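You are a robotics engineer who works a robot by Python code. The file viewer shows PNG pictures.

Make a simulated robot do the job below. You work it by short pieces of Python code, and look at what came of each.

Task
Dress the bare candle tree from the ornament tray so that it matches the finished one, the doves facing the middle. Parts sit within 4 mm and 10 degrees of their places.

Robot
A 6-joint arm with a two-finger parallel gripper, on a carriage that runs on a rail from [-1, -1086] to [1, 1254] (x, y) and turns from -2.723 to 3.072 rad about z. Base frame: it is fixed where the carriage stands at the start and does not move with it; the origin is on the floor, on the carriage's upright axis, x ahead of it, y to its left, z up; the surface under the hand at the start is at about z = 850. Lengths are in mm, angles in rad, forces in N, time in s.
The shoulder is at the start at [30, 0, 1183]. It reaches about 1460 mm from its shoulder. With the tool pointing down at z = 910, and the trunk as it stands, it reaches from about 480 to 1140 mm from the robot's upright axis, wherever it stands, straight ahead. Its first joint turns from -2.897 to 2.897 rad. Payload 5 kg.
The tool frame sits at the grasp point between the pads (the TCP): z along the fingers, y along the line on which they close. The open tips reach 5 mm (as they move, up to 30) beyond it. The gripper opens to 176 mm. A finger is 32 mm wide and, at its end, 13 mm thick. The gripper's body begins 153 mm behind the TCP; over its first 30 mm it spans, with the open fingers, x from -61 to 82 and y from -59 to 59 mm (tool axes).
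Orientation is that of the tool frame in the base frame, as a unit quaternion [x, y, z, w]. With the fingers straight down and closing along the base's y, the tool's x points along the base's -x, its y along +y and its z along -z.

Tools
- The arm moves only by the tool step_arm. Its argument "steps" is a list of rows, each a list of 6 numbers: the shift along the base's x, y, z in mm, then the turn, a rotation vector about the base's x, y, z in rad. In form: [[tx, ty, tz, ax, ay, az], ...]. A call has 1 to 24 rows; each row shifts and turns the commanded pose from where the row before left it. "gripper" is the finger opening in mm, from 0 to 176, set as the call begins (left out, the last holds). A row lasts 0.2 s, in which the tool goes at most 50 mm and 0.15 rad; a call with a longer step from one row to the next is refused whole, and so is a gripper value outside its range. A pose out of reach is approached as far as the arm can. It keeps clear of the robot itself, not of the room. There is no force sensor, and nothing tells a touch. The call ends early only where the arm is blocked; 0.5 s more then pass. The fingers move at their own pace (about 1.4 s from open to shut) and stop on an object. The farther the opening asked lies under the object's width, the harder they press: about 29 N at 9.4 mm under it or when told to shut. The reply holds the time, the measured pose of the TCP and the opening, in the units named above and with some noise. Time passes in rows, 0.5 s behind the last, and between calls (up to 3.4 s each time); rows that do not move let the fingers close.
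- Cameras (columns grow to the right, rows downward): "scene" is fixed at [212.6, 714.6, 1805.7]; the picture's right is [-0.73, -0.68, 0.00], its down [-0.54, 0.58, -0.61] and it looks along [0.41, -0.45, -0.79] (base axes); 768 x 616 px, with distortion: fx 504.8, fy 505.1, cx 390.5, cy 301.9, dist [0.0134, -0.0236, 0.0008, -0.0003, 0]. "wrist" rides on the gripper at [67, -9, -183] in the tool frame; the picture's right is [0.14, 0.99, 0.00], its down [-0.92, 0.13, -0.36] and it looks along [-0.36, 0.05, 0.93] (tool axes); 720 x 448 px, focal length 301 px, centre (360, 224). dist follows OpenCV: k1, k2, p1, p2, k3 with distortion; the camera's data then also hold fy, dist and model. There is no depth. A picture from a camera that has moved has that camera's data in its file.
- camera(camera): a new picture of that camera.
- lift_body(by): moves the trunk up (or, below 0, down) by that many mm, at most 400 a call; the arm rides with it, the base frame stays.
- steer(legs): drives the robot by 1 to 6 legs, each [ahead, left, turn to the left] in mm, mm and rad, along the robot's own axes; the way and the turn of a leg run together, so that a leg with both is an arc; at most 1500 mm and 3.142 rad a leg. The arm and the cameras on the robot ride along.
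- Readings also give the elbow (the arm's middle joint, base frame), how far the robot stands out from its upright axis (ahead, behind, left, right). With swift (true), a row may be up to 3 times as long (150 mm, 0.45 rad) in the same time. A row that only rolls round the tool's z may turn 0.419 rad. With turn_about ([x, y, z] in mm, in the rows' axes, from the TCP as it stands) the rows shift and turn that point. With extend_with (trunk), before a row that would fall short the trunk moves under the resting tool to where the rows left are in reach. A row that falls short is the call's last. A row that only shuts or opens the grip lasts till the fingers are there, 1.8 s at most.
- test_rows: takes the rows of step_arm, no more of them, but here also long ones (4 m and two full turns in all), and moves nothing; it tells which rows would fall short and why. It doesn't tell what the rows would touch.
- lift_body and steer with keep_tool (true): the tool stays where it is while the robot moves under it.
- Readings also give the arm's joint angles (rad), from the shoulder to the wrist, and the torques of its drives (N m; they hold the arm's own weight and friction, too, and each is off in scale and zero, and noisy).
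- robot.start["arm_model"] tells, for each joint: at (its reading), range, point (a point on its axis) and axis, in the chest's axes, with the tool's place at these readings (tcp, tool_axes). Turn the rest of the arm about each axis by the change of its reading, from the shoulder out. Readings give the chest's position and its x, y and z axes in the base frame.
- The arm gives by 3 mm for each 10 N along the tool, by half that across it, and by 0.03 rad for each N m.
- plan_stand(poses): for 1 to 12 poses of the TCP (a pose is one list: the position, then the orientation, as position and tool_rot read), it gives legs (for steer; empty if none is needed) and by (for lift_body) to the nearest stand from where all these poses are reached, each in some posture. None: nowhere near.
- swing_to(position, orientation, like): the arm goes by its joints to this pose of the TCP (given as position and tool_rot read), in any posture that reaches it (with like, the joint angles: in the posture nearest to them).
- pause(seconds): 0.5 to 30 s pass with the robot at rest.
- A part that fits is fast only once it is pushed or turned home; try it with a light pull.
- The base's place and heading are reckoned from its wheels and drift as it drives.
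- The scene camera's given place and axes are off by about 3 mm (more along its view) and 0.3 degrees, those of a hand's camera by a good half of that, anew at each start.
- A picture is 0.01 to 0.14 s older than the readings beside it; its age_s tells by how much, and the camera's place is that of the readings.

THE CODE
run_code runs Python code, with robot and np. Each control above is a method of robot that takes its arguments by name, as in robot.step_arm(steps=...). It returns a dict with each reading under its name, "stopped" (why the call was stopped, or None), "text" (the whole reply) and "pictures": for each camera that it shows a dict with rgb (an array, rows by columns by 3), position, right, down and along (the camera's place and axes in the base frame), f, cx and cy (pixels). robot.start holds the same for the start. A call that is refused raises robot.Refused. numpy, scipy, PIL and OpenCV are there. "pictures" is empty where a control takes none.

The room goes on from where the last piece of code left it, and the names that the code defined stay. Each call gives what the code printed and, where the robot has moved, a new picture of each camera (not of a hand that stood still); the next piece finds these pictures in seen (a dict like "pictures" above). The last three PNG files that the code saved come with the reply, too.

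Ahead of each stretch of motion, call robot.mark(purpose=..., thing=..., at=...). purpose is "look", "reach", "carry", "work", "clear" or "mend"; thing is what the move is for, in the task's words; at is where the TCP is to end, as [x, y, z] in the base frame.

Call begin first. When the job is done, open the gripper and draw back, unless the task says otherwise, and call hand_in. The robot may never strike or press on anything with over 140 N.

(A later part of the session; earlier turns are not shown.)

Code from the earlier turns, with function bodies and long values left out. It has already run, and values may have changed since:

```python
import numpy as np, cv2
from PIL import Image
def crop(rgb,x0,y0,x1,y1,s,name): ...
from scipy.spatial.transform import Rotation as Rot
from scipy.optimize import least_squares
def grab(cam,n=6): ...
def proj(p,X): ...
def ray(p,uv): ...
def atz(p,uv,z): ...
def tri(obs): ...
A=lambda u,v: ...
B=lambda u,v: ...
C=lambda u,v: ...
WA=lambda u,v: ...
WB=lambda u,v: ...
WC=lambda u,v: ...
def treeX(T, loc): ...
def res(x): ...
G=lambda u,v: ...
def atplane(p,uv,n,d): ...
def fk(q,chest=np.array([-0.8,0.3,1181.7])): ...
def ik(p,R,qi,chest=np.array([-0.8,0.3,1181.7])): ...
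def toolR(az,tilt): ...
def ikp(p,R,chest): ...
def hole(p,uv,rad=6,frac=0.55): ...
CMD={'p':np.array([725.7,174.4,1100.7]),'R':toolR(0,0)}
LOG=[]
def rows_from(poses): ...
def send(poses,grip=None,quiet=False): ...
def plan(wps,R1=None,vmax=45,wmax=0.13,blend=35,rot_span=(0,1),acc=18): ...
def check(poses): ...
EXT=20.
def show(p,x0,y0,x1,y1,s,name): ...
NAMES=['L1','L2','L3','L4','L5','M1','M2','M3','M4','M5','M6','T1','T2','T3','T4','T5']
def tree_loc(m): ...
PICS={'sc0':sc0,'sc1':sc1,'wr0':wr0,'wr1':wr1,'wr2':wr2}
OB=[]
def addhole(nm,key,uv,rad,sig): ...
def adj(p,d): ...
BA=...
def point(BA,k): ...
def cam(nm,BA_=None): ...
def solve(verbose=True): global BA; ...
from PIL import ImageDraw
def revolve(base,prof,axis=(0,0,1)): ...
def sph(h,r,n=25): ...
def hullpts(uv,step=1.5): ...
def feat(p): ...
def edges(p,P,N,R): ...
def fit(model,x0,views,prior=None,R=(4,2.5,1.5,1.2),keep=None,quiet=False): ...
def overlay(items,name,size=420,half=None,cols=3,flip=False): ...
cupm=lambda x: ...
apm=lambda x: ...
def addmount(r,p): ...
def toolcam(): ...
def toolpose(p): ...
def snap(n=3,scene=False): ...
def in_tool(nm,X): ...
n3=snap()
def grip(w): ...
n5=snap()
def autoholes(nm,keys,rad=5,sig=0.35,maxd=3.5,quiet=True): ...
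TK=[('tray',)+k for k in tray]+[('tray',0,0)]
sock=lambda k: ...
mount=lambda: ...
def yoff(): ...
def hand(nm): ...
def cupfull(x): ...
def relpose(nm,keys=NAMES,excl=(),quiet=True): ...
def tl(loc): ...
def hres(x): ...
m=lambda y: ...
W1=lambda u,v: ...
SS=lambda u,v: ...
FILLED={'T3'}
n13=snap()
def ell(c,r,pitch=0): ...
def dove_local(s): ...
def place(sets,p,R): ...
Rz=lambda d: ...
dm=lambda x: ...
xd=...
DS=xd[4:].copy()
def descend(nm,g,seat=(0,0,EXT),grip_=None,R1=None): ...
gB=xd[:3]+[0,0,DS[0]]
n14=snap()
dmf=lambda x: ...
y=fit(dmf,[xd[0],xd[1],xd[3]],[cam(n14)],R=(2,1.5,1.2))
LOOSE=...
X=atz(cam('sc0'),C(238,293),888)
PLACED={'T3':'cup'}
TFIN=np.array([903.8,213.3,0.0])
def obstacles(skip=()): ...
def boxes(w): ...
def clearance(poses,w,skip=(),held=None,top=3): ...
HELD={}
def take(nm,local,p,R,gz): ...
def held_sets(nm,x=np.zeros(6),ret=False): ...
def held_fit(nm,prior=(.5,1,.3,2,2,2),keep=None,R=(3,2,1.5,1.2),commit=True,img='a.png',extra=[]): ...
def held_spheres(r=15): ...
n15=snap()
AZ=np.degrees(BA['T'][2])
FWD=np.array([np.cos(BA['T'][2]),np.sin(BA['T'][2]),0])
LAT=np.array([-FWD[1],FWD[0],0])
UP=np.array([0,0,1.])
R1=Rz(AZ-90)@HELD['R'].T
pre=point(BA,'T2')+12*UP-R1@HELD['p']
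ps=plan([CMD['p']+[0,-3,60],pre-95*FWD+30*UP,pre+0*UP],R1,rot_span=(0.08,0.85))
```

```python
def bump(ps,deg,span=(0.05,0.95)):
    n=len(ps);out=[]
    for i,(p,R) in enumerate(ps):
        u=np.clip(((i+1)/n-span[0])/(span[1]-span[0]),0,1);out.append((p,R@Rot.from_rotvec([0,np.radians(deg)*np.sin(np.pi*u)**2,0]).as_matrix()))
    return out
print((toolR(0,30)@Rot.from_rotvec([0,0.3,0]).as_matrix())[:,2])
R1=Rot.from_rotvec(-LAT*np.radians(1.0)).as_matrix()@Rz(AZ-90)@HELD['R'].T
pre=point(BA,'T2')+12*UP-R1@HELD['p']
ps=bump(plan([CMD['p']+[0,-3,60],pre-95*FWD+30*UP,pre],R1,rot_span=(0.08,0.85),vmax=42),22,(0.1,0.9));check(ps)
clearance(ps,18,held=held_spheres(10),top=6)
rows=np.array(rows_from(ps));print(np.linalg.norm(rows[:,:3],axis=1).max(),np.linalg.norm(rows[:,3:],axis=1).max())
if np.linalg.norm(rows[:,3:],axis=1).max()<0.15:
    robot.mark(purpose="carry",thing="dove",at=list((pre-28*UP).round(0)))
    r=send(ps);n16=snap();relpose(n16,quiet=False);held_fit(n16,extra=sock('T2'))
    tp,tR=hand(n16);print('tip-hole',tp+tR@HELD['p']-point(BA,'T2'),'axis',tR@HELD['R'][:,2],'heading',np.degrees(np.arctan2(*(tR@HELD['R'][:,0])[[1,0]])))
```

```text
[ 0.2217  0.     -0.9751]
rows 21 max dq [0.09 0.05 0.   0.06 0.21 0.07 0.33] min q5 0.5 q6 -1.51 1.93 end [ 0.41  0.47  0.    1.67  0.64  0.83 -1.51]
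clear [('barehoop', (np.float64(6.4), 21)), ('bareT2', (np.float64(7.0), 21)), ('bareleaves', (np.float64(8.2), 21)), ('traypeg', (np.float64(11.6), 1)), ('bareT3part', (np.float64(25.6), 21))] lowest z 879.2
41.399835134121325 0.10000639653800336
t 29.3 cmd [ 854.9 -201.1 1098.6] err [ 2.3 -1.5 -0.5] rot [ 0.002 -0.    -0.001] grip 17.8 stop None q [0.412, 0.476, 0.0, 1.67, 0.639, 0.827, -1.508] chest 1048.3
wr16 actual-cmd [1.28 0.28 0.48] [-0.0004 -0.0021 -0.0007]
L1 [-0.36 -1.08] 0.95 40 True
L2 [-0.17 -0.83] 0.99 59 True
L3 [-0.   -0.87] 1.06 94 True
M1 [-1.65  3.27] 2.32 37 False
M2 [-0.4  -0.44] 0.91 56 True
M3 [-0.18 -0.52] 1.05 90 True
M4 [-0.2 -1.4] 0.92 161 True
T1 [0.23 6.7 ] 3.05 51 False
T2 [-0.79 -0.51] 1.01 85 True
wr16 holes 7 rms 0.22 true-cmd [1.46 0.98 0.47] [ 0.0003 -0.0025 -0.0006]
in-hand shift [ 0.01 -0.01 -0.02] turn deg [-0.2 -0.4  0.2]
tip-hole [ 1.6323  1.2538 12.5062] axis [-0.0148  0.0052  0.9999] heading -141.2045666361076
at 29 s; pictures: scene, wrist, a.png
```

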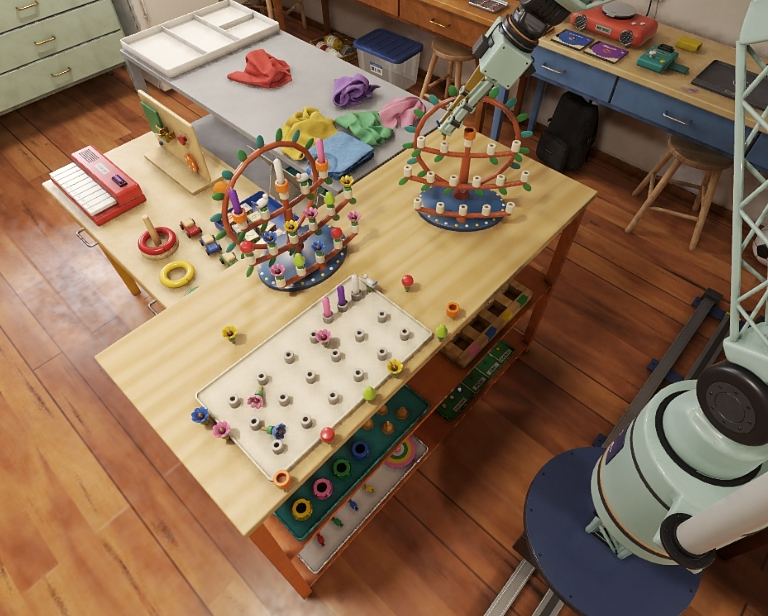

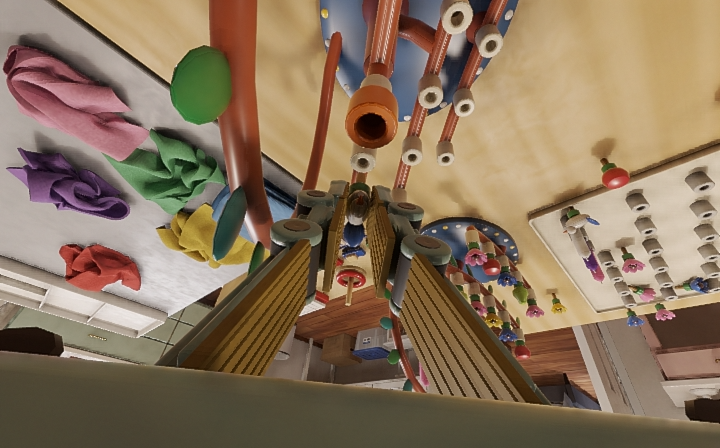

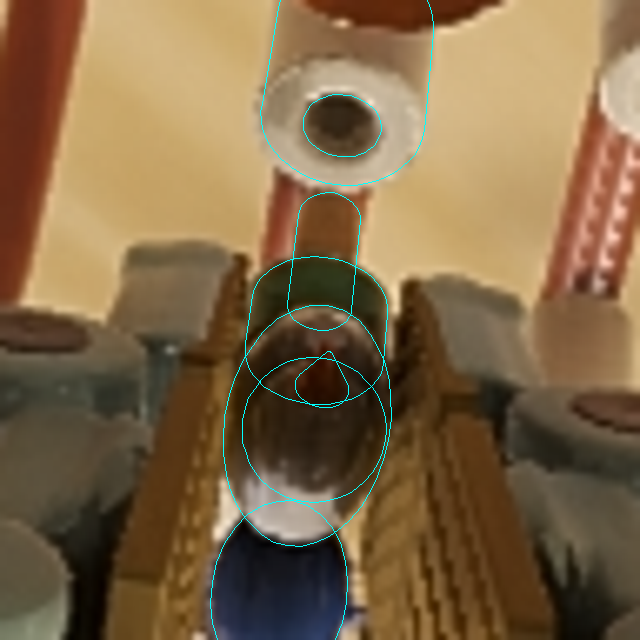

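```python
def tip(nm):
    tp,tR=hand(nm);return tp+tR@HELD['p'],tR@HELD['R']
def report(nm,h):
    t,R=tip(nm);print('tip-hole',(t-h).round(2),'tilt',np.degrees(np.arccos(min(1,R[2,2]))).round(1),'axis',R[:2,2].round(3),'heading',np.degrees(np.arctan2(R[1,0],R[0,0])).round(1));return t-h
def dz(nm): return (hand(nm)[0]-PICS[nm]['cmd'][0])[2]
def enter(nm,key,depth=5,h=None,R1=None,**kw):
    h=point(BA,key) if h is None else h
    tp,tR=hand(nm);R0_=CMD['R'].copy();R1=R0_ if R1 is None else R1
    d=tp+R1@R0_.T@tR@HELD['p']-h;p0=CMD['p'].copy();z0=dz(nm);H=d[2]
    rv=Rot.from_matrix(R1@R0_.T).as_rotvec()
    ps=[(p0+[-d[0]*a,-d[1]*a,-z],Rot.from_rotvec(rv*a).as_matrix()@R0_) for a,z in [(0.7,H*0.25),(1,H*0.65),(1,H),(1,H+depth)]]
    send(ps,quiet=True);n=snap();relpose(n,excl=[key]);held_fit(n,**kw);e=report(n,h);print('give',round(dz(n)-z0,2))
    return n,e,dz(n)-z0
def press(nm,key,seat,extra=4.0,h=None,**kw):
    h=point(BA,key) if h is None else h
    t,R=tip(nm);e=t-h;D=e[2]-seat;p0=CMD['p'].copy();z0=dz(nm)
    c=-(e+R[:,2]*(-e[2])/R[2,2])[:2]*0.5
    send([(p0+[c[0],c[1],-z],CMD['R']) for z in (D*0.5,D*0.9,D+extra*0.6,D+extra)],quiet=True)
    n=snap();relpose(n,excl=[key]);held_fit(n,**kw);e=report(n,h);print('give',round(dz(n)-z0,2),'torques',LOG[-1][0]['joint torques'])
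    return n,e,dz(n)-z0,z0
def pull(nm,key,z0,up=3.6,h=None,**kw):
    h=point(BA,key) if h is None else h
    p0=CMD['p'].copy();D=dz(nm)-z0+up;t0=tip(nm)[0]
    send([(p0+[0,0,z],CMD['R']) for z in (D*0.6,D)],quiet=True)
    n=snap();relpose(n,excl=[key]);held_fit(n,**kw);e=report(n,h);print('asked up',up,'part rose',round(tip(n)[0][2]-t0[2],2),'give',round(dz(n)-z0,2),'torques',LOG[-1][0]['joint torques'])
    return n,tip(n)[0][2]-t0[2]
nopeg=lambda vi,si,P,N:np.full(len(P),si!=len(HELD['local'])-1)
n,e,give=enter(n16,'T2',keep=nopeg,img='a.png',extra=sock('T2'))
if give<1.5 and np.hypot(*e[:2])<2:
    robot.mark(purpose="work",thing="dove",at=list((CMD['p']-10*UP).round(0)))
    n,e,give,z0=press(n,'T2',-15,keep=nopeg,img='b.png')
```

```text
wr17 actual-cmd [ 1.2  -0.38 -0.29] [-0.0036 -0.0033  0.    ]
wr17 holes 6 rms 0.25 true-cmd [0.68 1.12 0.52] [-0.0021 -0.0032  0.0003]
in-hand shift [0.13 0.2  0.05] turn deg [ 2.4 -0.6  0.3]
tip-hole [ 0.1  -0.61 -5.03] tilt 3.0 axis [-0.045  0.028] heading -142.6
give 0.05
wr18 actual-cmd [ 1.77 -0.48  4.05] [ 0.0003 -0.004  -0.0005]
wr18 holes 6 rms 0.25 true-cmd [1.   0.54 4.27] [ 0.0012 -0.0037 -0.0001]
in-hand shift [-0.01 -0.1   0.1 ] turn deg [ 0.7 -0.9  0.3]
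tip-hole [  1.23  -0.69 -15.28] tilt 3.8 axis [-0.062  0.021] heading -143.1
give 3.75 torques [-5.81, -37.84, 0.45, -21.09, -0.01, -0.02, -0.68]
at 32 s; pictures: scene, wrist, a.png, b.png
```

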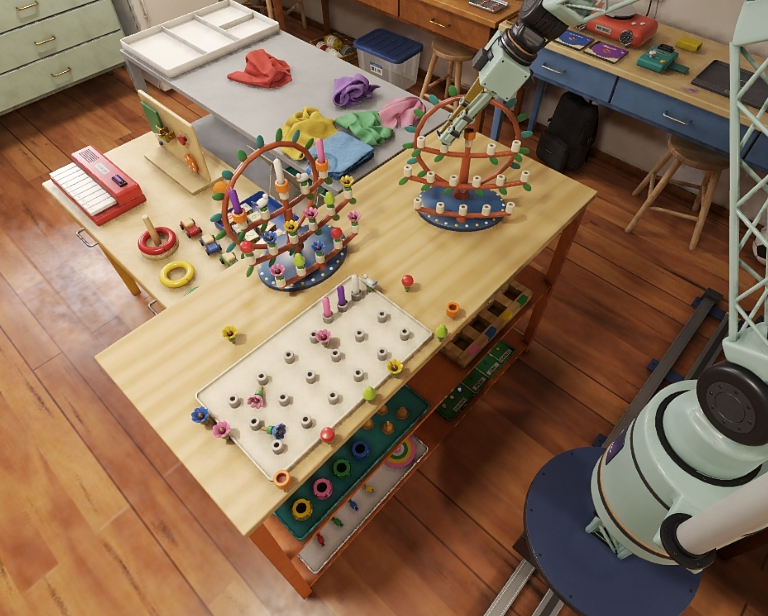

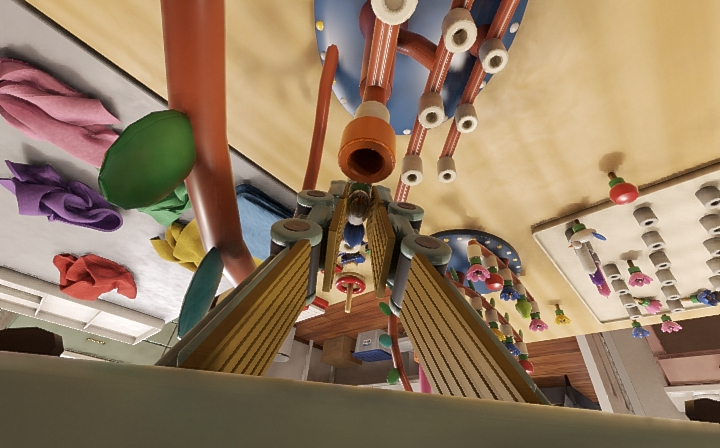

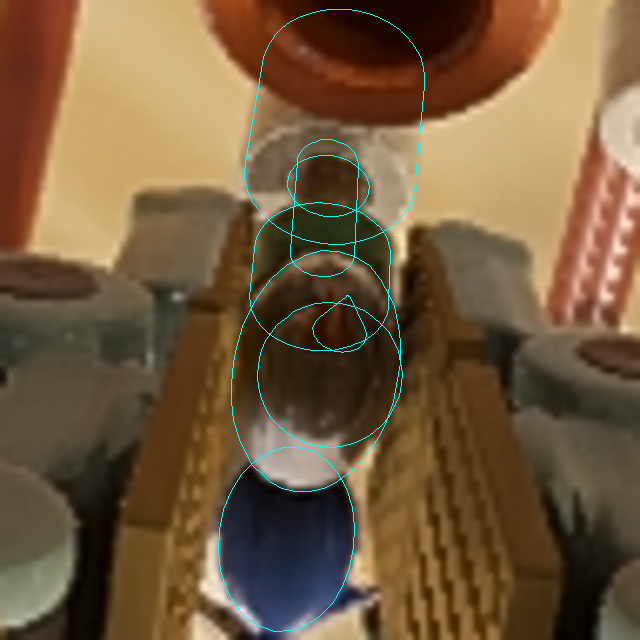

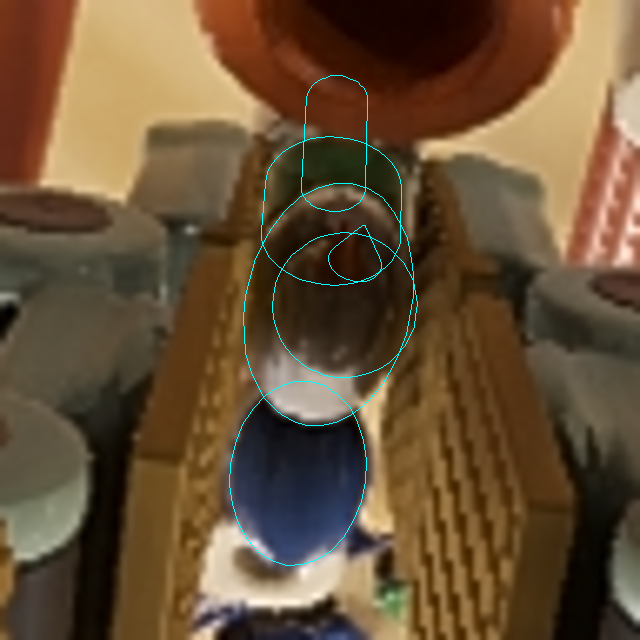

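```python
n,rose=pull(n,'T2',z0,keep=nopeg,commit=False,img='a.png')
```

```text
wr19 actual-cmd [ 1.93 -0.01 -2.21] [-0.0072 -0.0016 -0.0031]
wr19 holes 6 rms 0.28 true-cmd [ 1.3   0.95 -1.74] [-0.0062 -0.0015 -0.0027]
in-hand shift [0.09 0.12 0.02] turn deg [-0.6  0.5  0.2]
tip-hole [  1.43  -0.7  -14.01] tilt 3.8 axis [-0.06   0.029] heading -143.2
asked up 3.6 part rose 1.28 give -2.26 torques [-9.89, -45.24, 0.32, -26.85, 1.22, 0.88, -0.56]
at 32 s; pictures: scene, wrist, a.png
```

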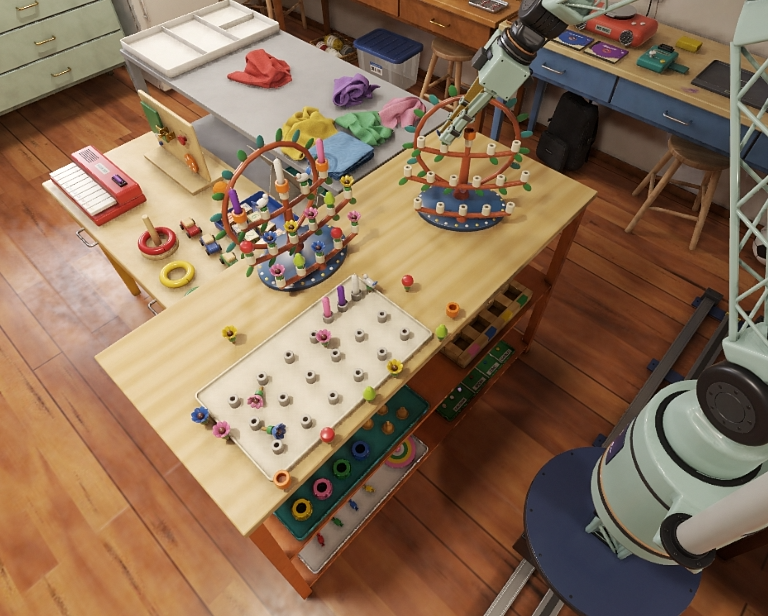

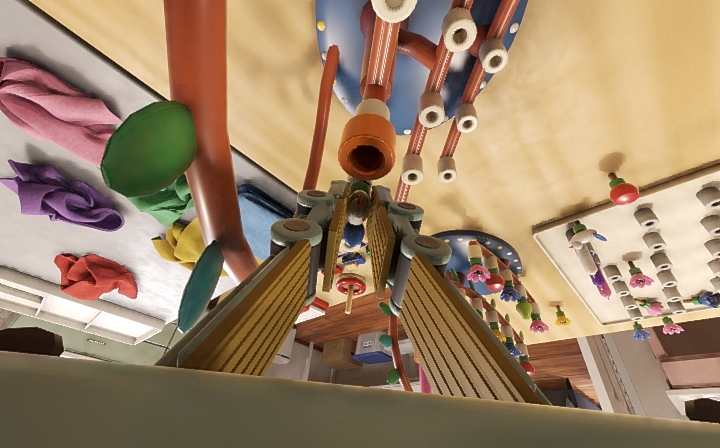

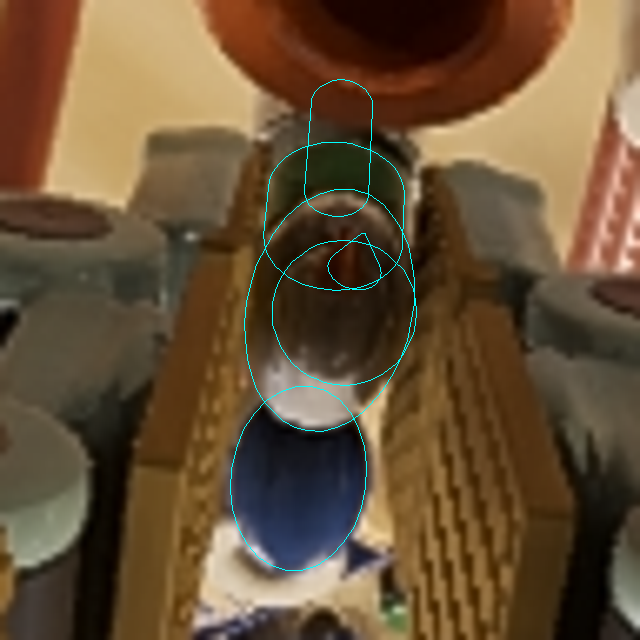

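```python
FILLED.add('T2');PLACED['T2']='dove';LOOSE.pop('doveB',None)
def candle_local(L=76,r=7,cone=7): return [revolve([0,0,0],[(0,r-1),(1,r),(L-cone,r),(L,1.5)])]
CAND={}
out=[]
for k,names in [('cp',['wr2',n3,n5,n14,'wr1','sc0']),('cv',['wr2',n3,n5,n13,n14,'wr1','sc0']),('cw',[n13,n14,'wr1','sc0','wr0'])]:
    V=[cam(n) for n in names]
    m=lambda x:[revolve([x[0],x[1],0],[(880,x[3]),(x[2]-x[4],x[3]),(x[2],1.5)])]
    def keep(vi,si,P,N,k=k,V=V):
        a=proj(V[vi],[[*LOOSE[k][:2],880],[*LOOSE[k][:2],930]]);d=a[1]-a[0];d/=np.linalg.norm(d);return N@d>-0.3
    x=fit(m,[*LOOSE[k][:2],933,7,7],V,keep=keep,prior=[5,5,5,1,3]);CAND[k]=x;LOOSE[k][:2]=x[:2];out+=[(V[0],m(x)),(V[-2],m(x))]
V=[cam(n) for n in [n13,n14,'wr1','wr0','sc0']]
dm4=lambda x:place(dove_local(DS),x[:3],Rz(x[3]))
X,_=tri([(cam('wr1'),np.array([290+245/3.5,647/3.5])),(cam(n14),np.array([85,273.]))]);Xb,_=tri([(cam('wr1'),np.array([290+235/3.5,750/3.5])),(cam('wr0'),WB(230,717)),(cam('sc0'),C(770,64))]);print(X,Xb)
xA=fit(dm4,[X[0]+17.5,X[1],855,2],V,prior=[5,5,3,8],R=(3,2.5,2,1.5,1.2))
overlay(out,'a.png',cols=3);overlay([(c,dm4(xA)) for c in V],'b.png')
```

```text
fit [780.58 305.79 937.68   7.84   7.21] median res 0.23 n 434
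fit [780.41 260.87 937.34   7.6    8.  ] median res 0.19 n 468
fit [780.28 215.94 937.99   7.91   9.28] median res 0.12 n 235
[750.8575 180.9902 900.5553] [792.3513 182.6768 895.999 ]
fit [768.83 181.91 855.92   2.74] median res 0.33 n 490
at 32 s; pictures: a.png, b.png
```

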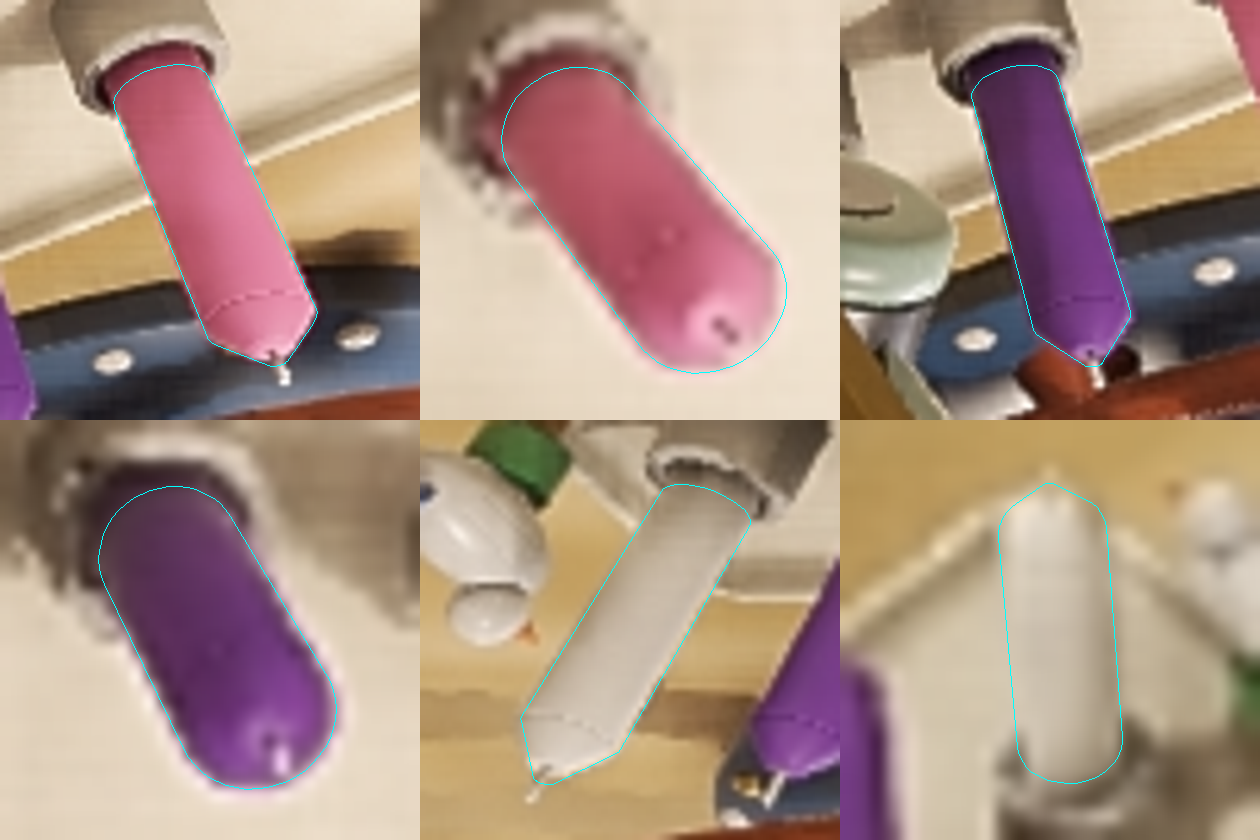

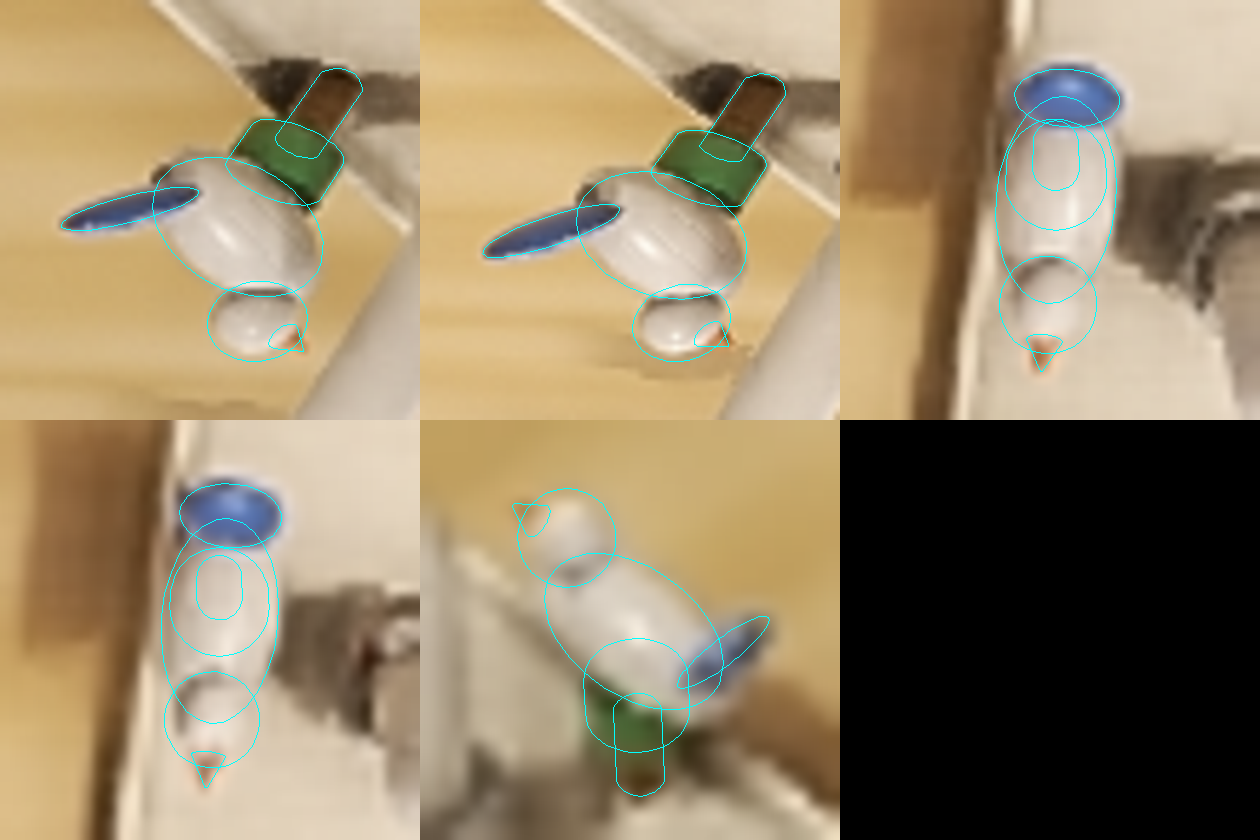

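```python
LOOSE['doveA']=[768.8,181.9,891,11];LOOSE['doveAh']=[781,182.5,903,7];LOOSE['doveAt']=[751,181,901,10]
GZc=914.
gC=np.array([780.3,215.9,GZc]);RC=toolR(88,30);pre=gC-EXT*RC[:,2]+[0,0,52]
up=CMD['p']+50*UP-4*FWD
ps=plan([up,up-110*FWD+5*UP,pre+[0,-50,45],pre],RC,rot_span=(0.2,0.9),blend=25);check(ps);clearance(ps,24,top=5)
clearance([(pre,RC),(pre-52*UP,RC)],30,skip=['cw','barehoop','bareleaves','bareT2part','bareT2','bareT3part'],top=5)
robot.mark(purpose="clear",thing="dove",at=list(up.round(0)))
grip(24);n20=snap();relpose(n20)
robot.mark(purpose="reach",thing="white candle",at=list((gC-EXT*RC[:,2]).round(0)))
r=send(ps);n21=snap();relpose(n21,TK)
m=lambda x:[revolve([x[0],x[1],0],[(880,7.7),(930,7.7),(937.7,1.5)])]
overlay([(cam(n21),m(gC))],'a.png',size=800,half=70)
```

```text
rows 14 max dq [0.05 0.06 0.   0.07 0.03 0.04 0.08] min q5 0.78 q6 -1.98 -1.47 end [-0.05  0.56  0.    1.8   0.71  0.87 -1.98]
clear [('bareT2part', (np.float64(-5.0), 1)), ('barehoop', (np.float64(4.2), 1)), ('bareleaves', (np.float64(6.0), 1)), ('cw', (np.float64(11.3), 14)), ('bareT2', (np.float64(12.6), 1))] lowest z 949.3
clear [('doveAt', (np.float64(11.6), 2)), ('doveA', (np.float64(14.7), 2)), ('doveAh', (np.float64(15.6), 2)), ('cv', (np.float64(21.4), 2))] lowest z 897.3
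grip 24.2 t 32.8 None
wr20 actual-cmd [ 0.4   0.67 -0.83] [-0.0016  0.0044 -0.0023]
wr20 holes 6 rms 0.26 true-cmd [ 0.43  2.13 -0.17] [-0.0004  0.0041 -0.0022]
t 36.2 cmd [780.  205.9 983.3] err [-0.5 -1.  -1. ] rot [-0.003 -0.002 -0.002] grip 24.2 stop None q [-0.052, 0.559, 0.0, 1.805, 0.709, 0.864, -1.977] chest 1048.3
wr21 actual-cmd [-0.11  0.8  -0.64] [-0.0037 -0.0004 -0.0011]
wr21 holes 6 rms 0.11 true-cmd [-1.17  0.79 -0.51] [-0.0037  0.0002 -0.0006]
at 36 s; pictures: scene, wrist, a.png
```

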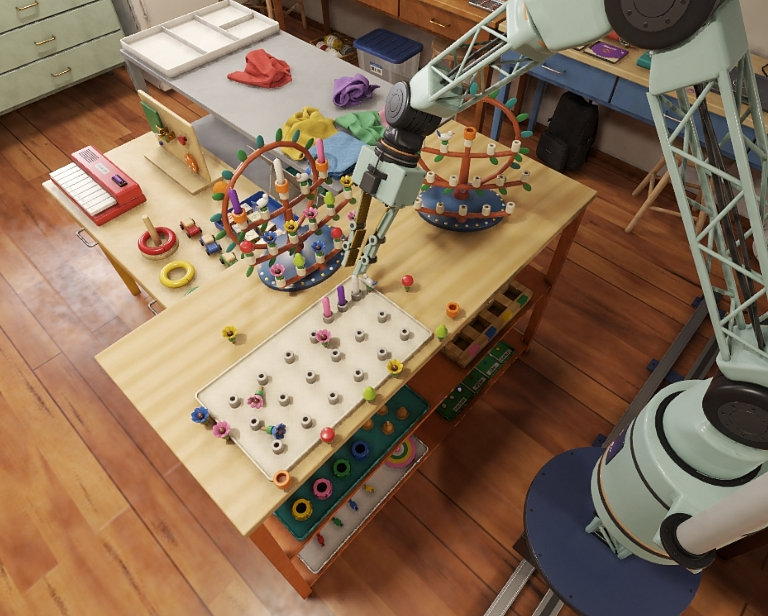

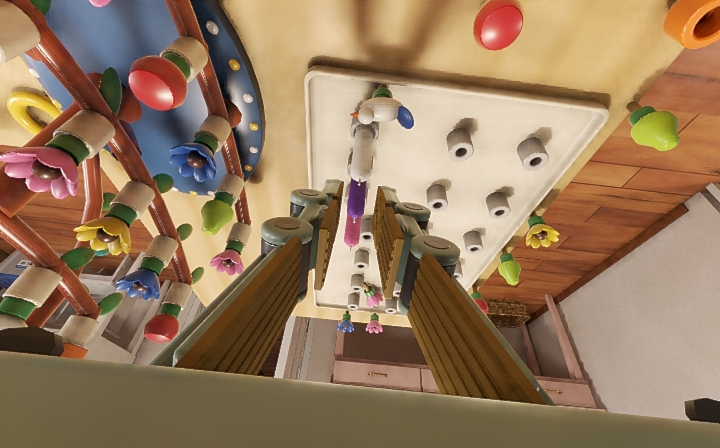

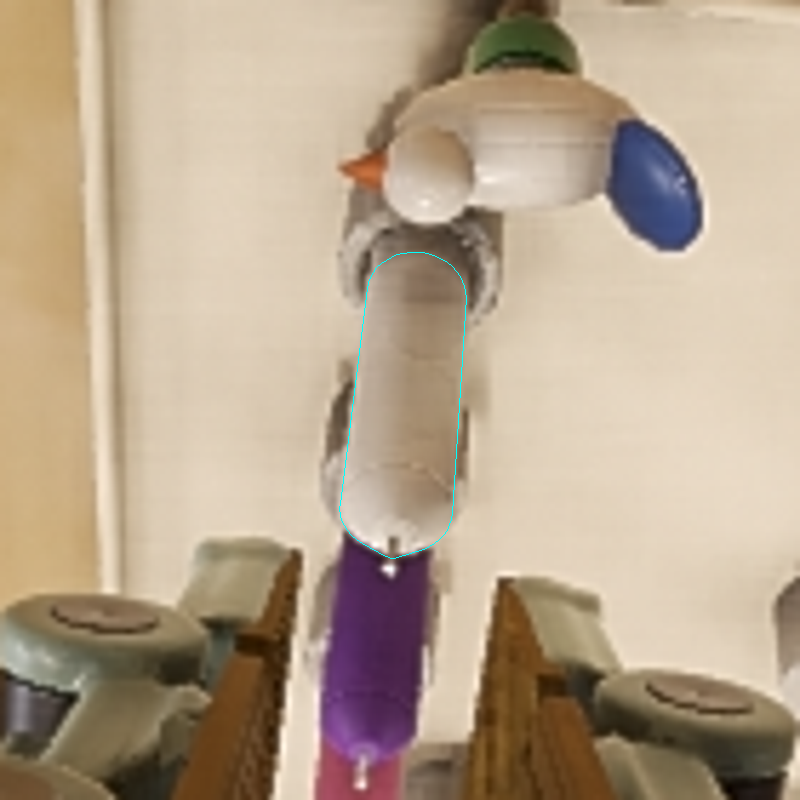

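```python
descend(n21,gC,grip_=29)
n22=snap();relpose(n22,TK)
kc=lambda vi,si,P,N:N[:,1]>-0.4
y=fit(m,gC[:2],[cam(n22)],keep=kc,R=(2,1.5,1.2),prior=[1,1]);off=in_tool(n22,[y[0],y[1],GZc])[0];print(off,yoff())
assert abs(off[1]-yoff())<1.8
ZB=857.
take(n22,candle_local(937.7-ZB,7.7,8),[y[0],y[1],ZB],np.eye(3),GZc-ZB)
grip(2);n23=snap();relpose(n23,TK);held_fit(n23,keep=kc,commit=False)
cs=cam('sc0');o=[]
for k in ['T1','T3','T5']:
    X=treeX(TFIN,tree_loc(BA['m'])[k])[0];mm=lambda x:[revolve([x[0],x[1],0],[(X[2]+26,7.7),(x[2]-8,7.7),(x[2],1.5)])]
    V=[cs,cam('wr0')];xx=fit(mm,[X[0],X[1],X[2]+85],V,prior=[1,1,10],R=(2,2,2,1.5,1.2),keep=lambda vi,si,P,N:(N[:,1]<0.3) if vi==0 else ((np.abs(N[:,0])>0.8)&(P[:,1]<370)));print(k,xx-X);o.append((cs,mm(xx)))
overlay(o,'b.png')
```

```text
t 37.6 cmd [780.6 205.2 931.9] err [ 0.6 -2.  -1.1] rot [-0.001 -0.001 -0.   ] grip 29.2 stop None q [-0.051, 0.614, 0.0, 1.833, 0.763, 0.803, -2.056] chest 1048.3
wr22 actual-cmd [ 1.   -0.35 -1.03] [-0.0033 -0.0012  0.0006]
wr22 holes 6 rms 1.21 true-cmd [-0.06  0.33 -0.24] [-0.003  -0.0004  0.0008]
fit [780.47 216.14] median res 0.2 n 93
[-0.4256  0.4339 20.565 ] -0.5282409651985294
grip 16.0 t 38.3 None
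wr23 actual-cmd [ 0.93 -0.38 -0.86] [-0.0035 -0.0015  0.0006]
wr23 holes 5 rms 0.15 true-cmd [-0.25  0.39  0.15] [-0.003  -0.0008  0.0009]
in-hand shift [ 0.08 -0.78  0.02] turn deg [-0.6  0.1  0.4]
fit [1004.29  333.44 1128.25] median res 0.2 n 31
T1 [ 0.4707  0.3376 83.0803]
fit [1003.94  213.74 1137.05] median res 0.19 n 49
T3 [ 0.1292  0.4379 83.2678]
fit [1003.61   93.67 1128.59] median res 0.31 n 65
T5 [-0.2074  0.1756 83.4239]
at 38 s; pictures: scene, wrist, a.png, b.png
```

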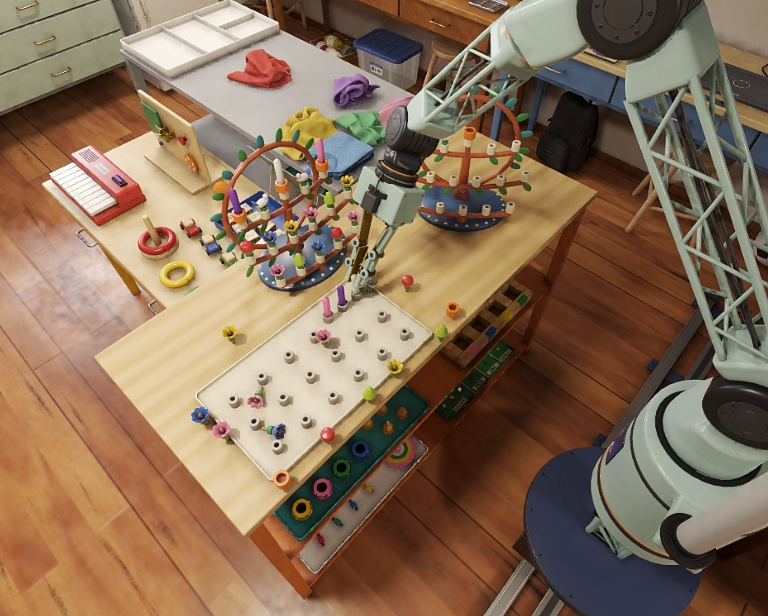

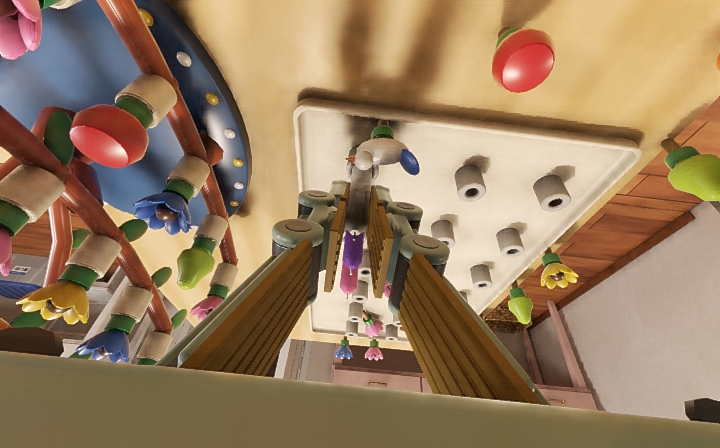

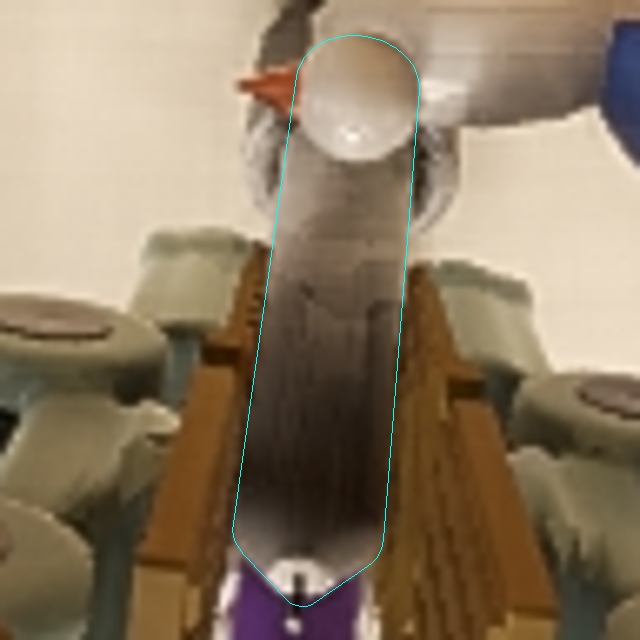

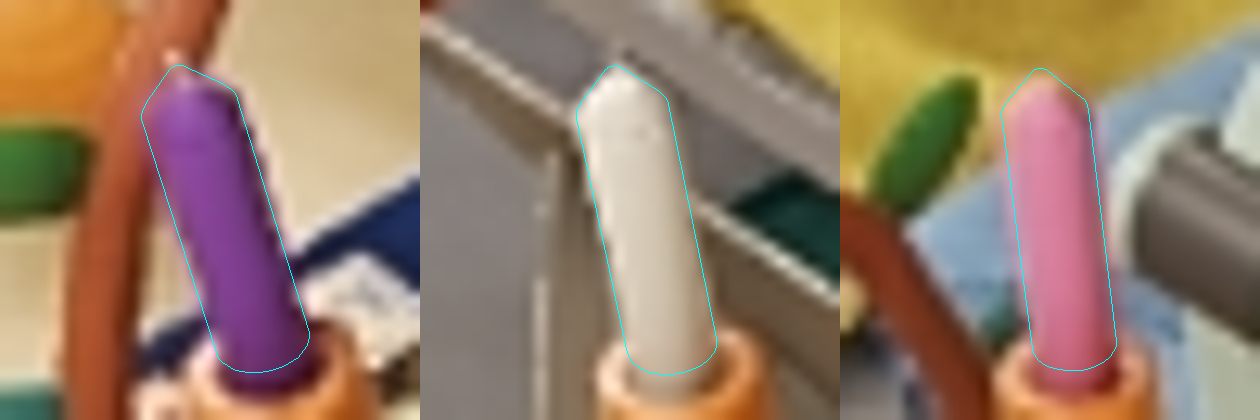

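```python
_relpose=relpose
def relpose(nm,keys=NAMES,excl=(),quiet=True):
    n0=len(OB);autoholes(nm,[k for k in keys if k not in excl and k not in FILLED],quiet=quiet);os_=OB[n0:];del OB[n0:]
    base=adj(PICS[nm],BA['wr'])
    while os_:
        X=np.array([point(BA,o[1]) for o in os_]);U=np.array([o[2] for o in os_])
        r=least_squares(lambda d:np.r_[((proj(adj(base,d),X)-U)/0.3).ravel(),d/[.6,.6,.6,.0009,.0009,.0009]],np.zeros(6),x_scale=[1,1,1,.002,.002,.002],loss='soft_l1',f_scale=2)
        e=np.linalg.norm(r.fun[:-6].reshape(-1,2),axis=1)*.3
        if e.max()<0.9: break
        os_.pop(int(e.argmax()))
    if not os_: print(nm,'no holes');return
    OB.extend(os_);BA['pp'][nm]=r.x;tp,tR=hand(nm)
    print(nm,'holes',len(os_),'rms',np.sqrt(np.mean(e**2)/2).round(2),'true-cmd',(tp-PICS[nm]['cmd'][0]).round(2),Rot.from_matrix(tR@PICS[nm]['cmd'][1].T).as_rotvec().round(4))
OB[:]=[o for o in OB if o[0]!=n22];relpose(n22,TK)
held_fit(n23,keep=kc,img=None,prior=(.3,1,.3,1,.5,.5))
def upright(az):
    """hand orientation that stands the held part upright, hand azimuth az"""
    R=toolR(az,30);a=R@HELD['R'][:,2];ax=np.cross(a,UP);s=np.linalg.norm(ax)
    return (Rot.from_rotvec(ax/s*np.arctan2(s,a@UP)).as_matrix() if s>1e-9 else np.eye(3))@R
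LOOSE.pop('cw')
R1=upright(0);CUPTOP=22.2
pre=point(BA,'T3')+(CUPTOP+14)*UP-R1@HELD['p']
ps=plan([CMD['p']+85*UP,pre-95*FWD+20*UP,pre],R1,rot_span=(0.15,0.9));check(ps)
hs=np.array([[*(HELD['p']+HELD['R']@[0,0,z]),7.7] for z in range(8,80,10)])
clearance(ps,16,held=hs,top=5);clearance([(pre,R1),(pre-32*UP,R1)],28,skip=['cv','cp','doveA','doveAh','doveAt'],top=4)
robot.mark(purpose="carry",thing="white candle",at=list((pre-32*UP).round(0)))
r=send(ps);n24=snap();relpose(n24)
cupat=lambda c:[revolve(c,[(-10.2,13.7),(-9.5,14.38),(9.5,14.38),(10.2,13.7)])]
held_fit(n24,commit=False,extra=cupat(point(BA,'T3')+12*UP)+[revolve(point(BA,'T3')+22.2*UP,[(0,8.8)])]);
show(PICS[n24],310,100,410,240,7,'b.png')
```

```text
wr22 holes 5 rms 0.14 true-cmd [-0.3   0.6  -0.21] [-0.0031 -0.0007  0.0008]
in-hand shift [ 0.05 -0.81  0.03] turn deg [-0.9 -0.2  0.1]
rows 18 max dq [0.05 0.05 0.   0.06 0.09 0.06 0.17] min q5 0.54 q6 -2.06 -0.55 end [ 0.36  0.29  0.    1.83  0.31  0.56 -0.59]
clear [('bareT3part', (np.float64(7.5), 18)), ('doveAh', (np.float64(14.0), 1)), ('doveAt', (np.float64(14.3), 1)), ('doveA', (np.float64(15.7), 1)), ('bareleaves', (np.float64(18.7), 18))] lowest z 901.4
clear [('bareleaves', (np.float64(10.5), 2)), ('barehoop', (np.float64(13.0), 2)), ('bareT3part', (np.float64(19.9), 2))] lowest z 974.6
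t 42.4 cmd [ 806.7 -232.7 1164.7] err [ 0.9 -1.1 -1.9] rot [-0.004  0.    -0.003] grip 16.0 stop None q [0.358, 0.29, 0.0, 1.826, 0.309, 0.552, -0.585] chest 1048.3
wr24 actual-cmd [ 0.7   0.28 -1.78] [-0.0043  0.0016 -0.0027]
wr24 holes 8 rms 0.18 true-cmd [ 1.23  0.9  -1.42] [-0.0039  0.0014 -0.0021]
in-hand shift [0.26 0.05 0.04] turn deg [ 0.1 -1.6  0.4]
at 42 s; pictures: scene, wrist, a.png, b.png
```

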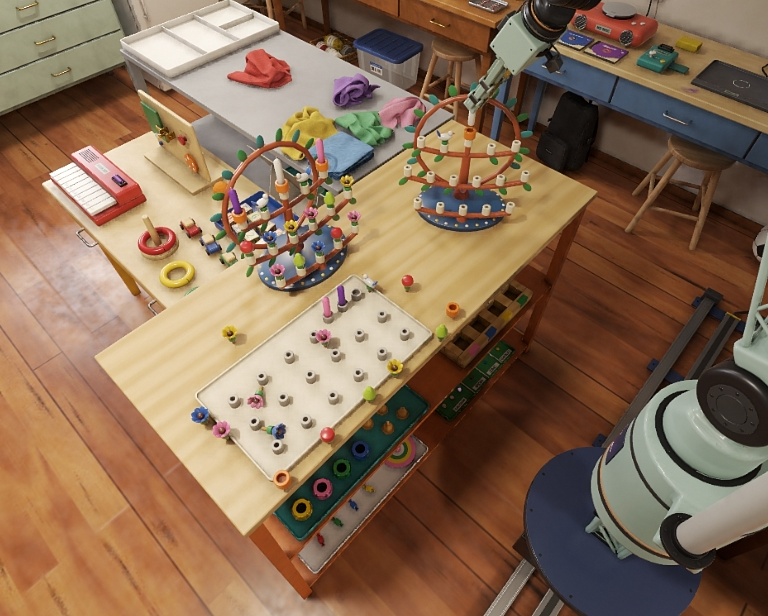

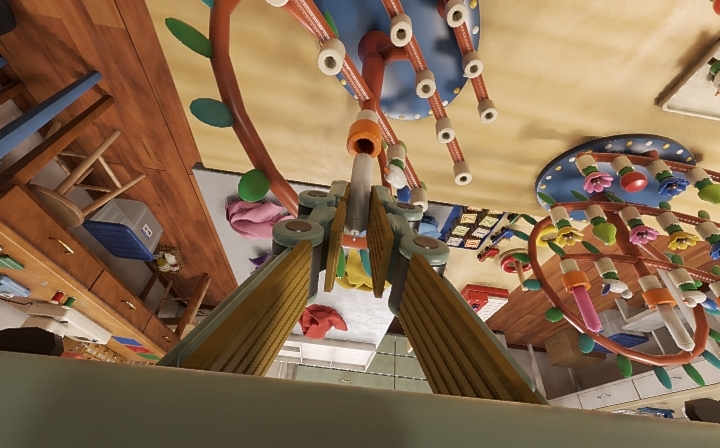

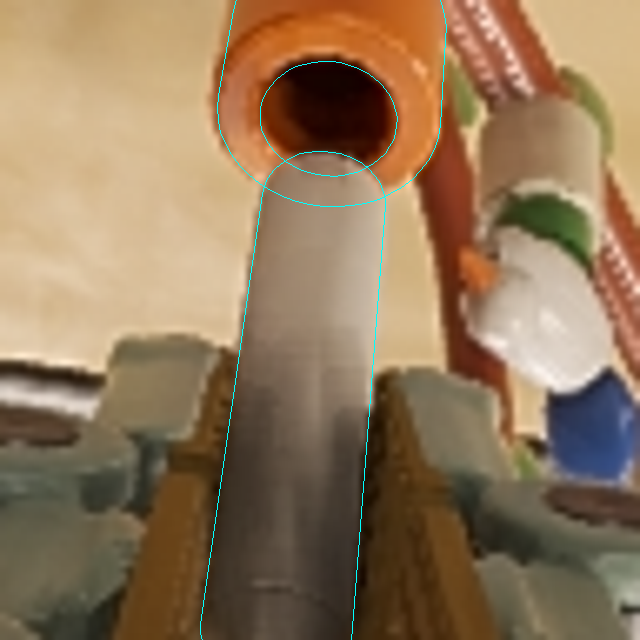

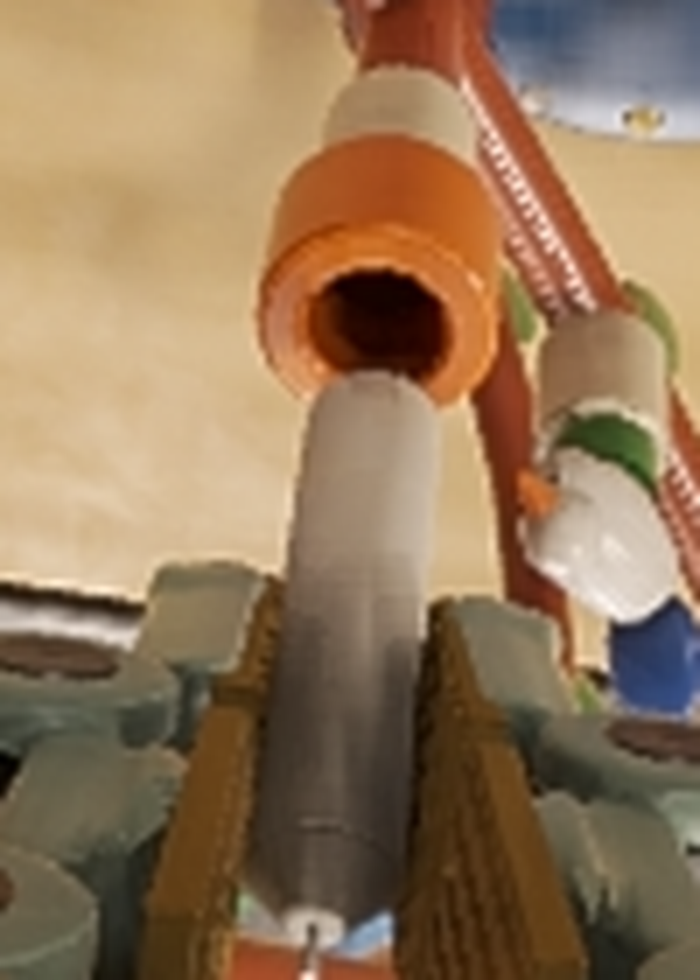

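```python
sc3=grab('scene',6);PICS['sc3']=sc3
tp,tR=hand(n24);g=tp+tR@(HELD['p']+HELD['R']@[0,0,HELD['gz']]);ax=tR@HELD['R'][:,2]
def mm(x):
    a=ax+[x[3]/50,x[4]/50,0];return [revolve(g+x[:3],[(-x[5],7.0),(-x[5]+0.7,7.7),(15.7,7.7),(23.7,1.5)],axis=a)]
V=[cam(n24),cam('sc3')]
for pr in ([.3,.5,.3,0.01,0.5,5],[.3,.5,.3,2,0.5,5]):
    xx=fit(mm,[0,0,0,0,0,57],V,prior=pr,R=(2,1.5,1.2),keep=lambda vi,si,P,N:np.full(len(P),True) if vi==0 else (P[:,1]>proj(V[1],g-18*UP)[0,1]))
h=point(BA,'T3')
cm=lambda x:cupat(h+[x[0],x[1],12])+[]
yc=fit(cm,[0,0],[V[0],V[1]],R=(2,1.5,1.2),keep=lambda vi,si,P,N:(N[:,1]<0.8))
bo=lambda x:[revolve(h+[x[0],x[1],22.2],[(0,x[2])])]
yb=fit(bo,[0,0,8.8],[V[0]],R=(2,1.5,1.2),keep=lambda vi,si,P,N:(N[:,1]<0.5))
overlay([(V[0],mm(xx)+cm(yc)+bo(yb)),(V[1],mm(xx)+cm(yc))],'a.png',size=650)
print(g-h,ax)
```

```text
fit [-0.75  0.04 -0.13 -0.    0.01 54.21] median res 0.29 n 156
fit [ 0.21  0.03 -1.5   2.57 -0.01 51.11] median res 0.27 n 154
fit [-0.54 -0.71] median res 0.21 n 89
fit [-0.56 -0.29  8.72] median res 0.18 n 25
[ 1.2051  0.8053 91.7663] [0.0014 0.0039 1.    ]
at 42 s; pictures: a.png
```

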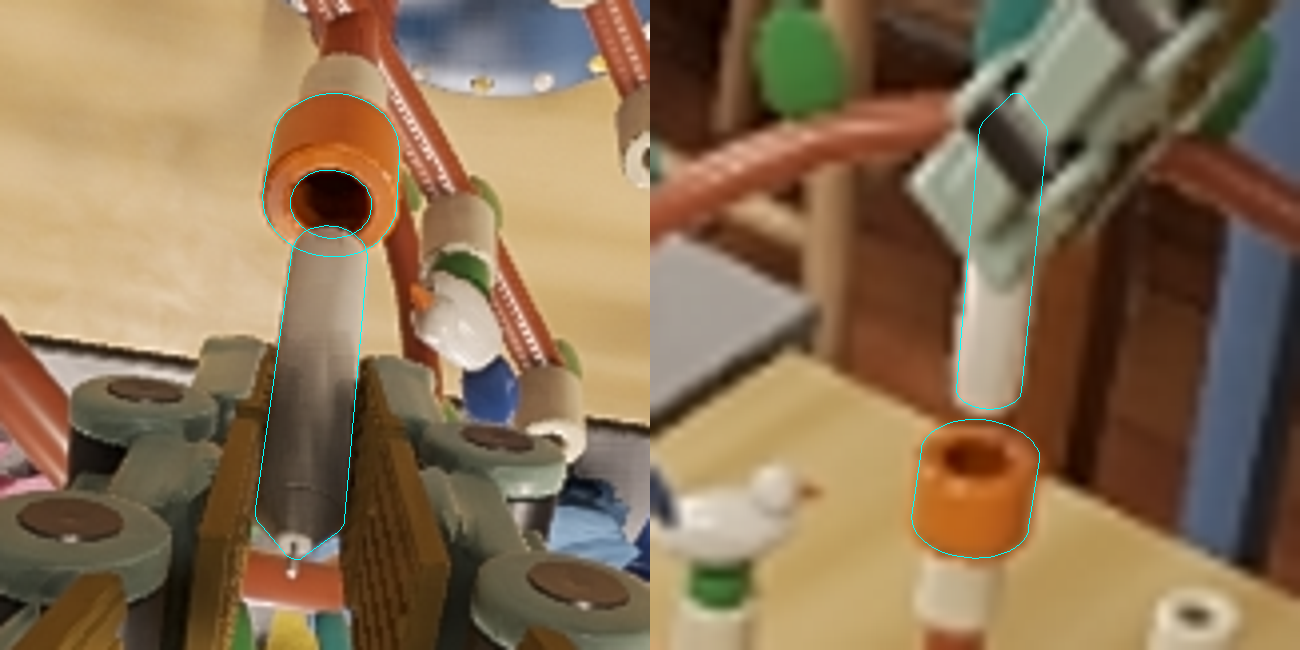

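```python
ims=[Image.fromarray(PICS[n]['rgb'].astype(np.uint8)).crop((338,205,372,245)).resize((510,600),Image.BICUBIC) for n in (n22,n23,n24)]
o=Image.new('RGB',(1530,600));[o.paste(a,(510*i,0)) for i,a in enumerate(ims)];d=ImageDraw.Draw(o)
for yy in range(0,600,75): d.line([0,yy,1530,yy],fill=(0,255,255))
o.save('a.png')
cs=cam('sc3');ks=lambda vi,si,P,N:(np.abs(N[:,0])>0.85)
f1=fit(lambda x:[revolve(g+[x[0],0,0],[(-52,x[1]),(-25,x[1])])],[0,7.7],[cs],keep=ks,R=(1.5,1.2,1))
f2=fit(lambda x:[revolve(h+[x[0],-0.3,12],[(-9,x[1]),(9,x[1])])],[0,14.4],[cs],keep=ks,R=(1.5,1.2,1))
f3=fit(lambda x:[revolve(h+[x[0],0,0],[(-19,x[1]),(-8,x[1])])],[0,10.4],[cs],keep=ks,R=(1.5,1.2,1))
```

```text
fit [-1.29  8.71] median res 0.11 n 15
fit [-1.02 13.99] median res 0.13 n 11
fit [1.1 9.1] median res 0.13 n 6
at 42 s; pictures: a.png
```

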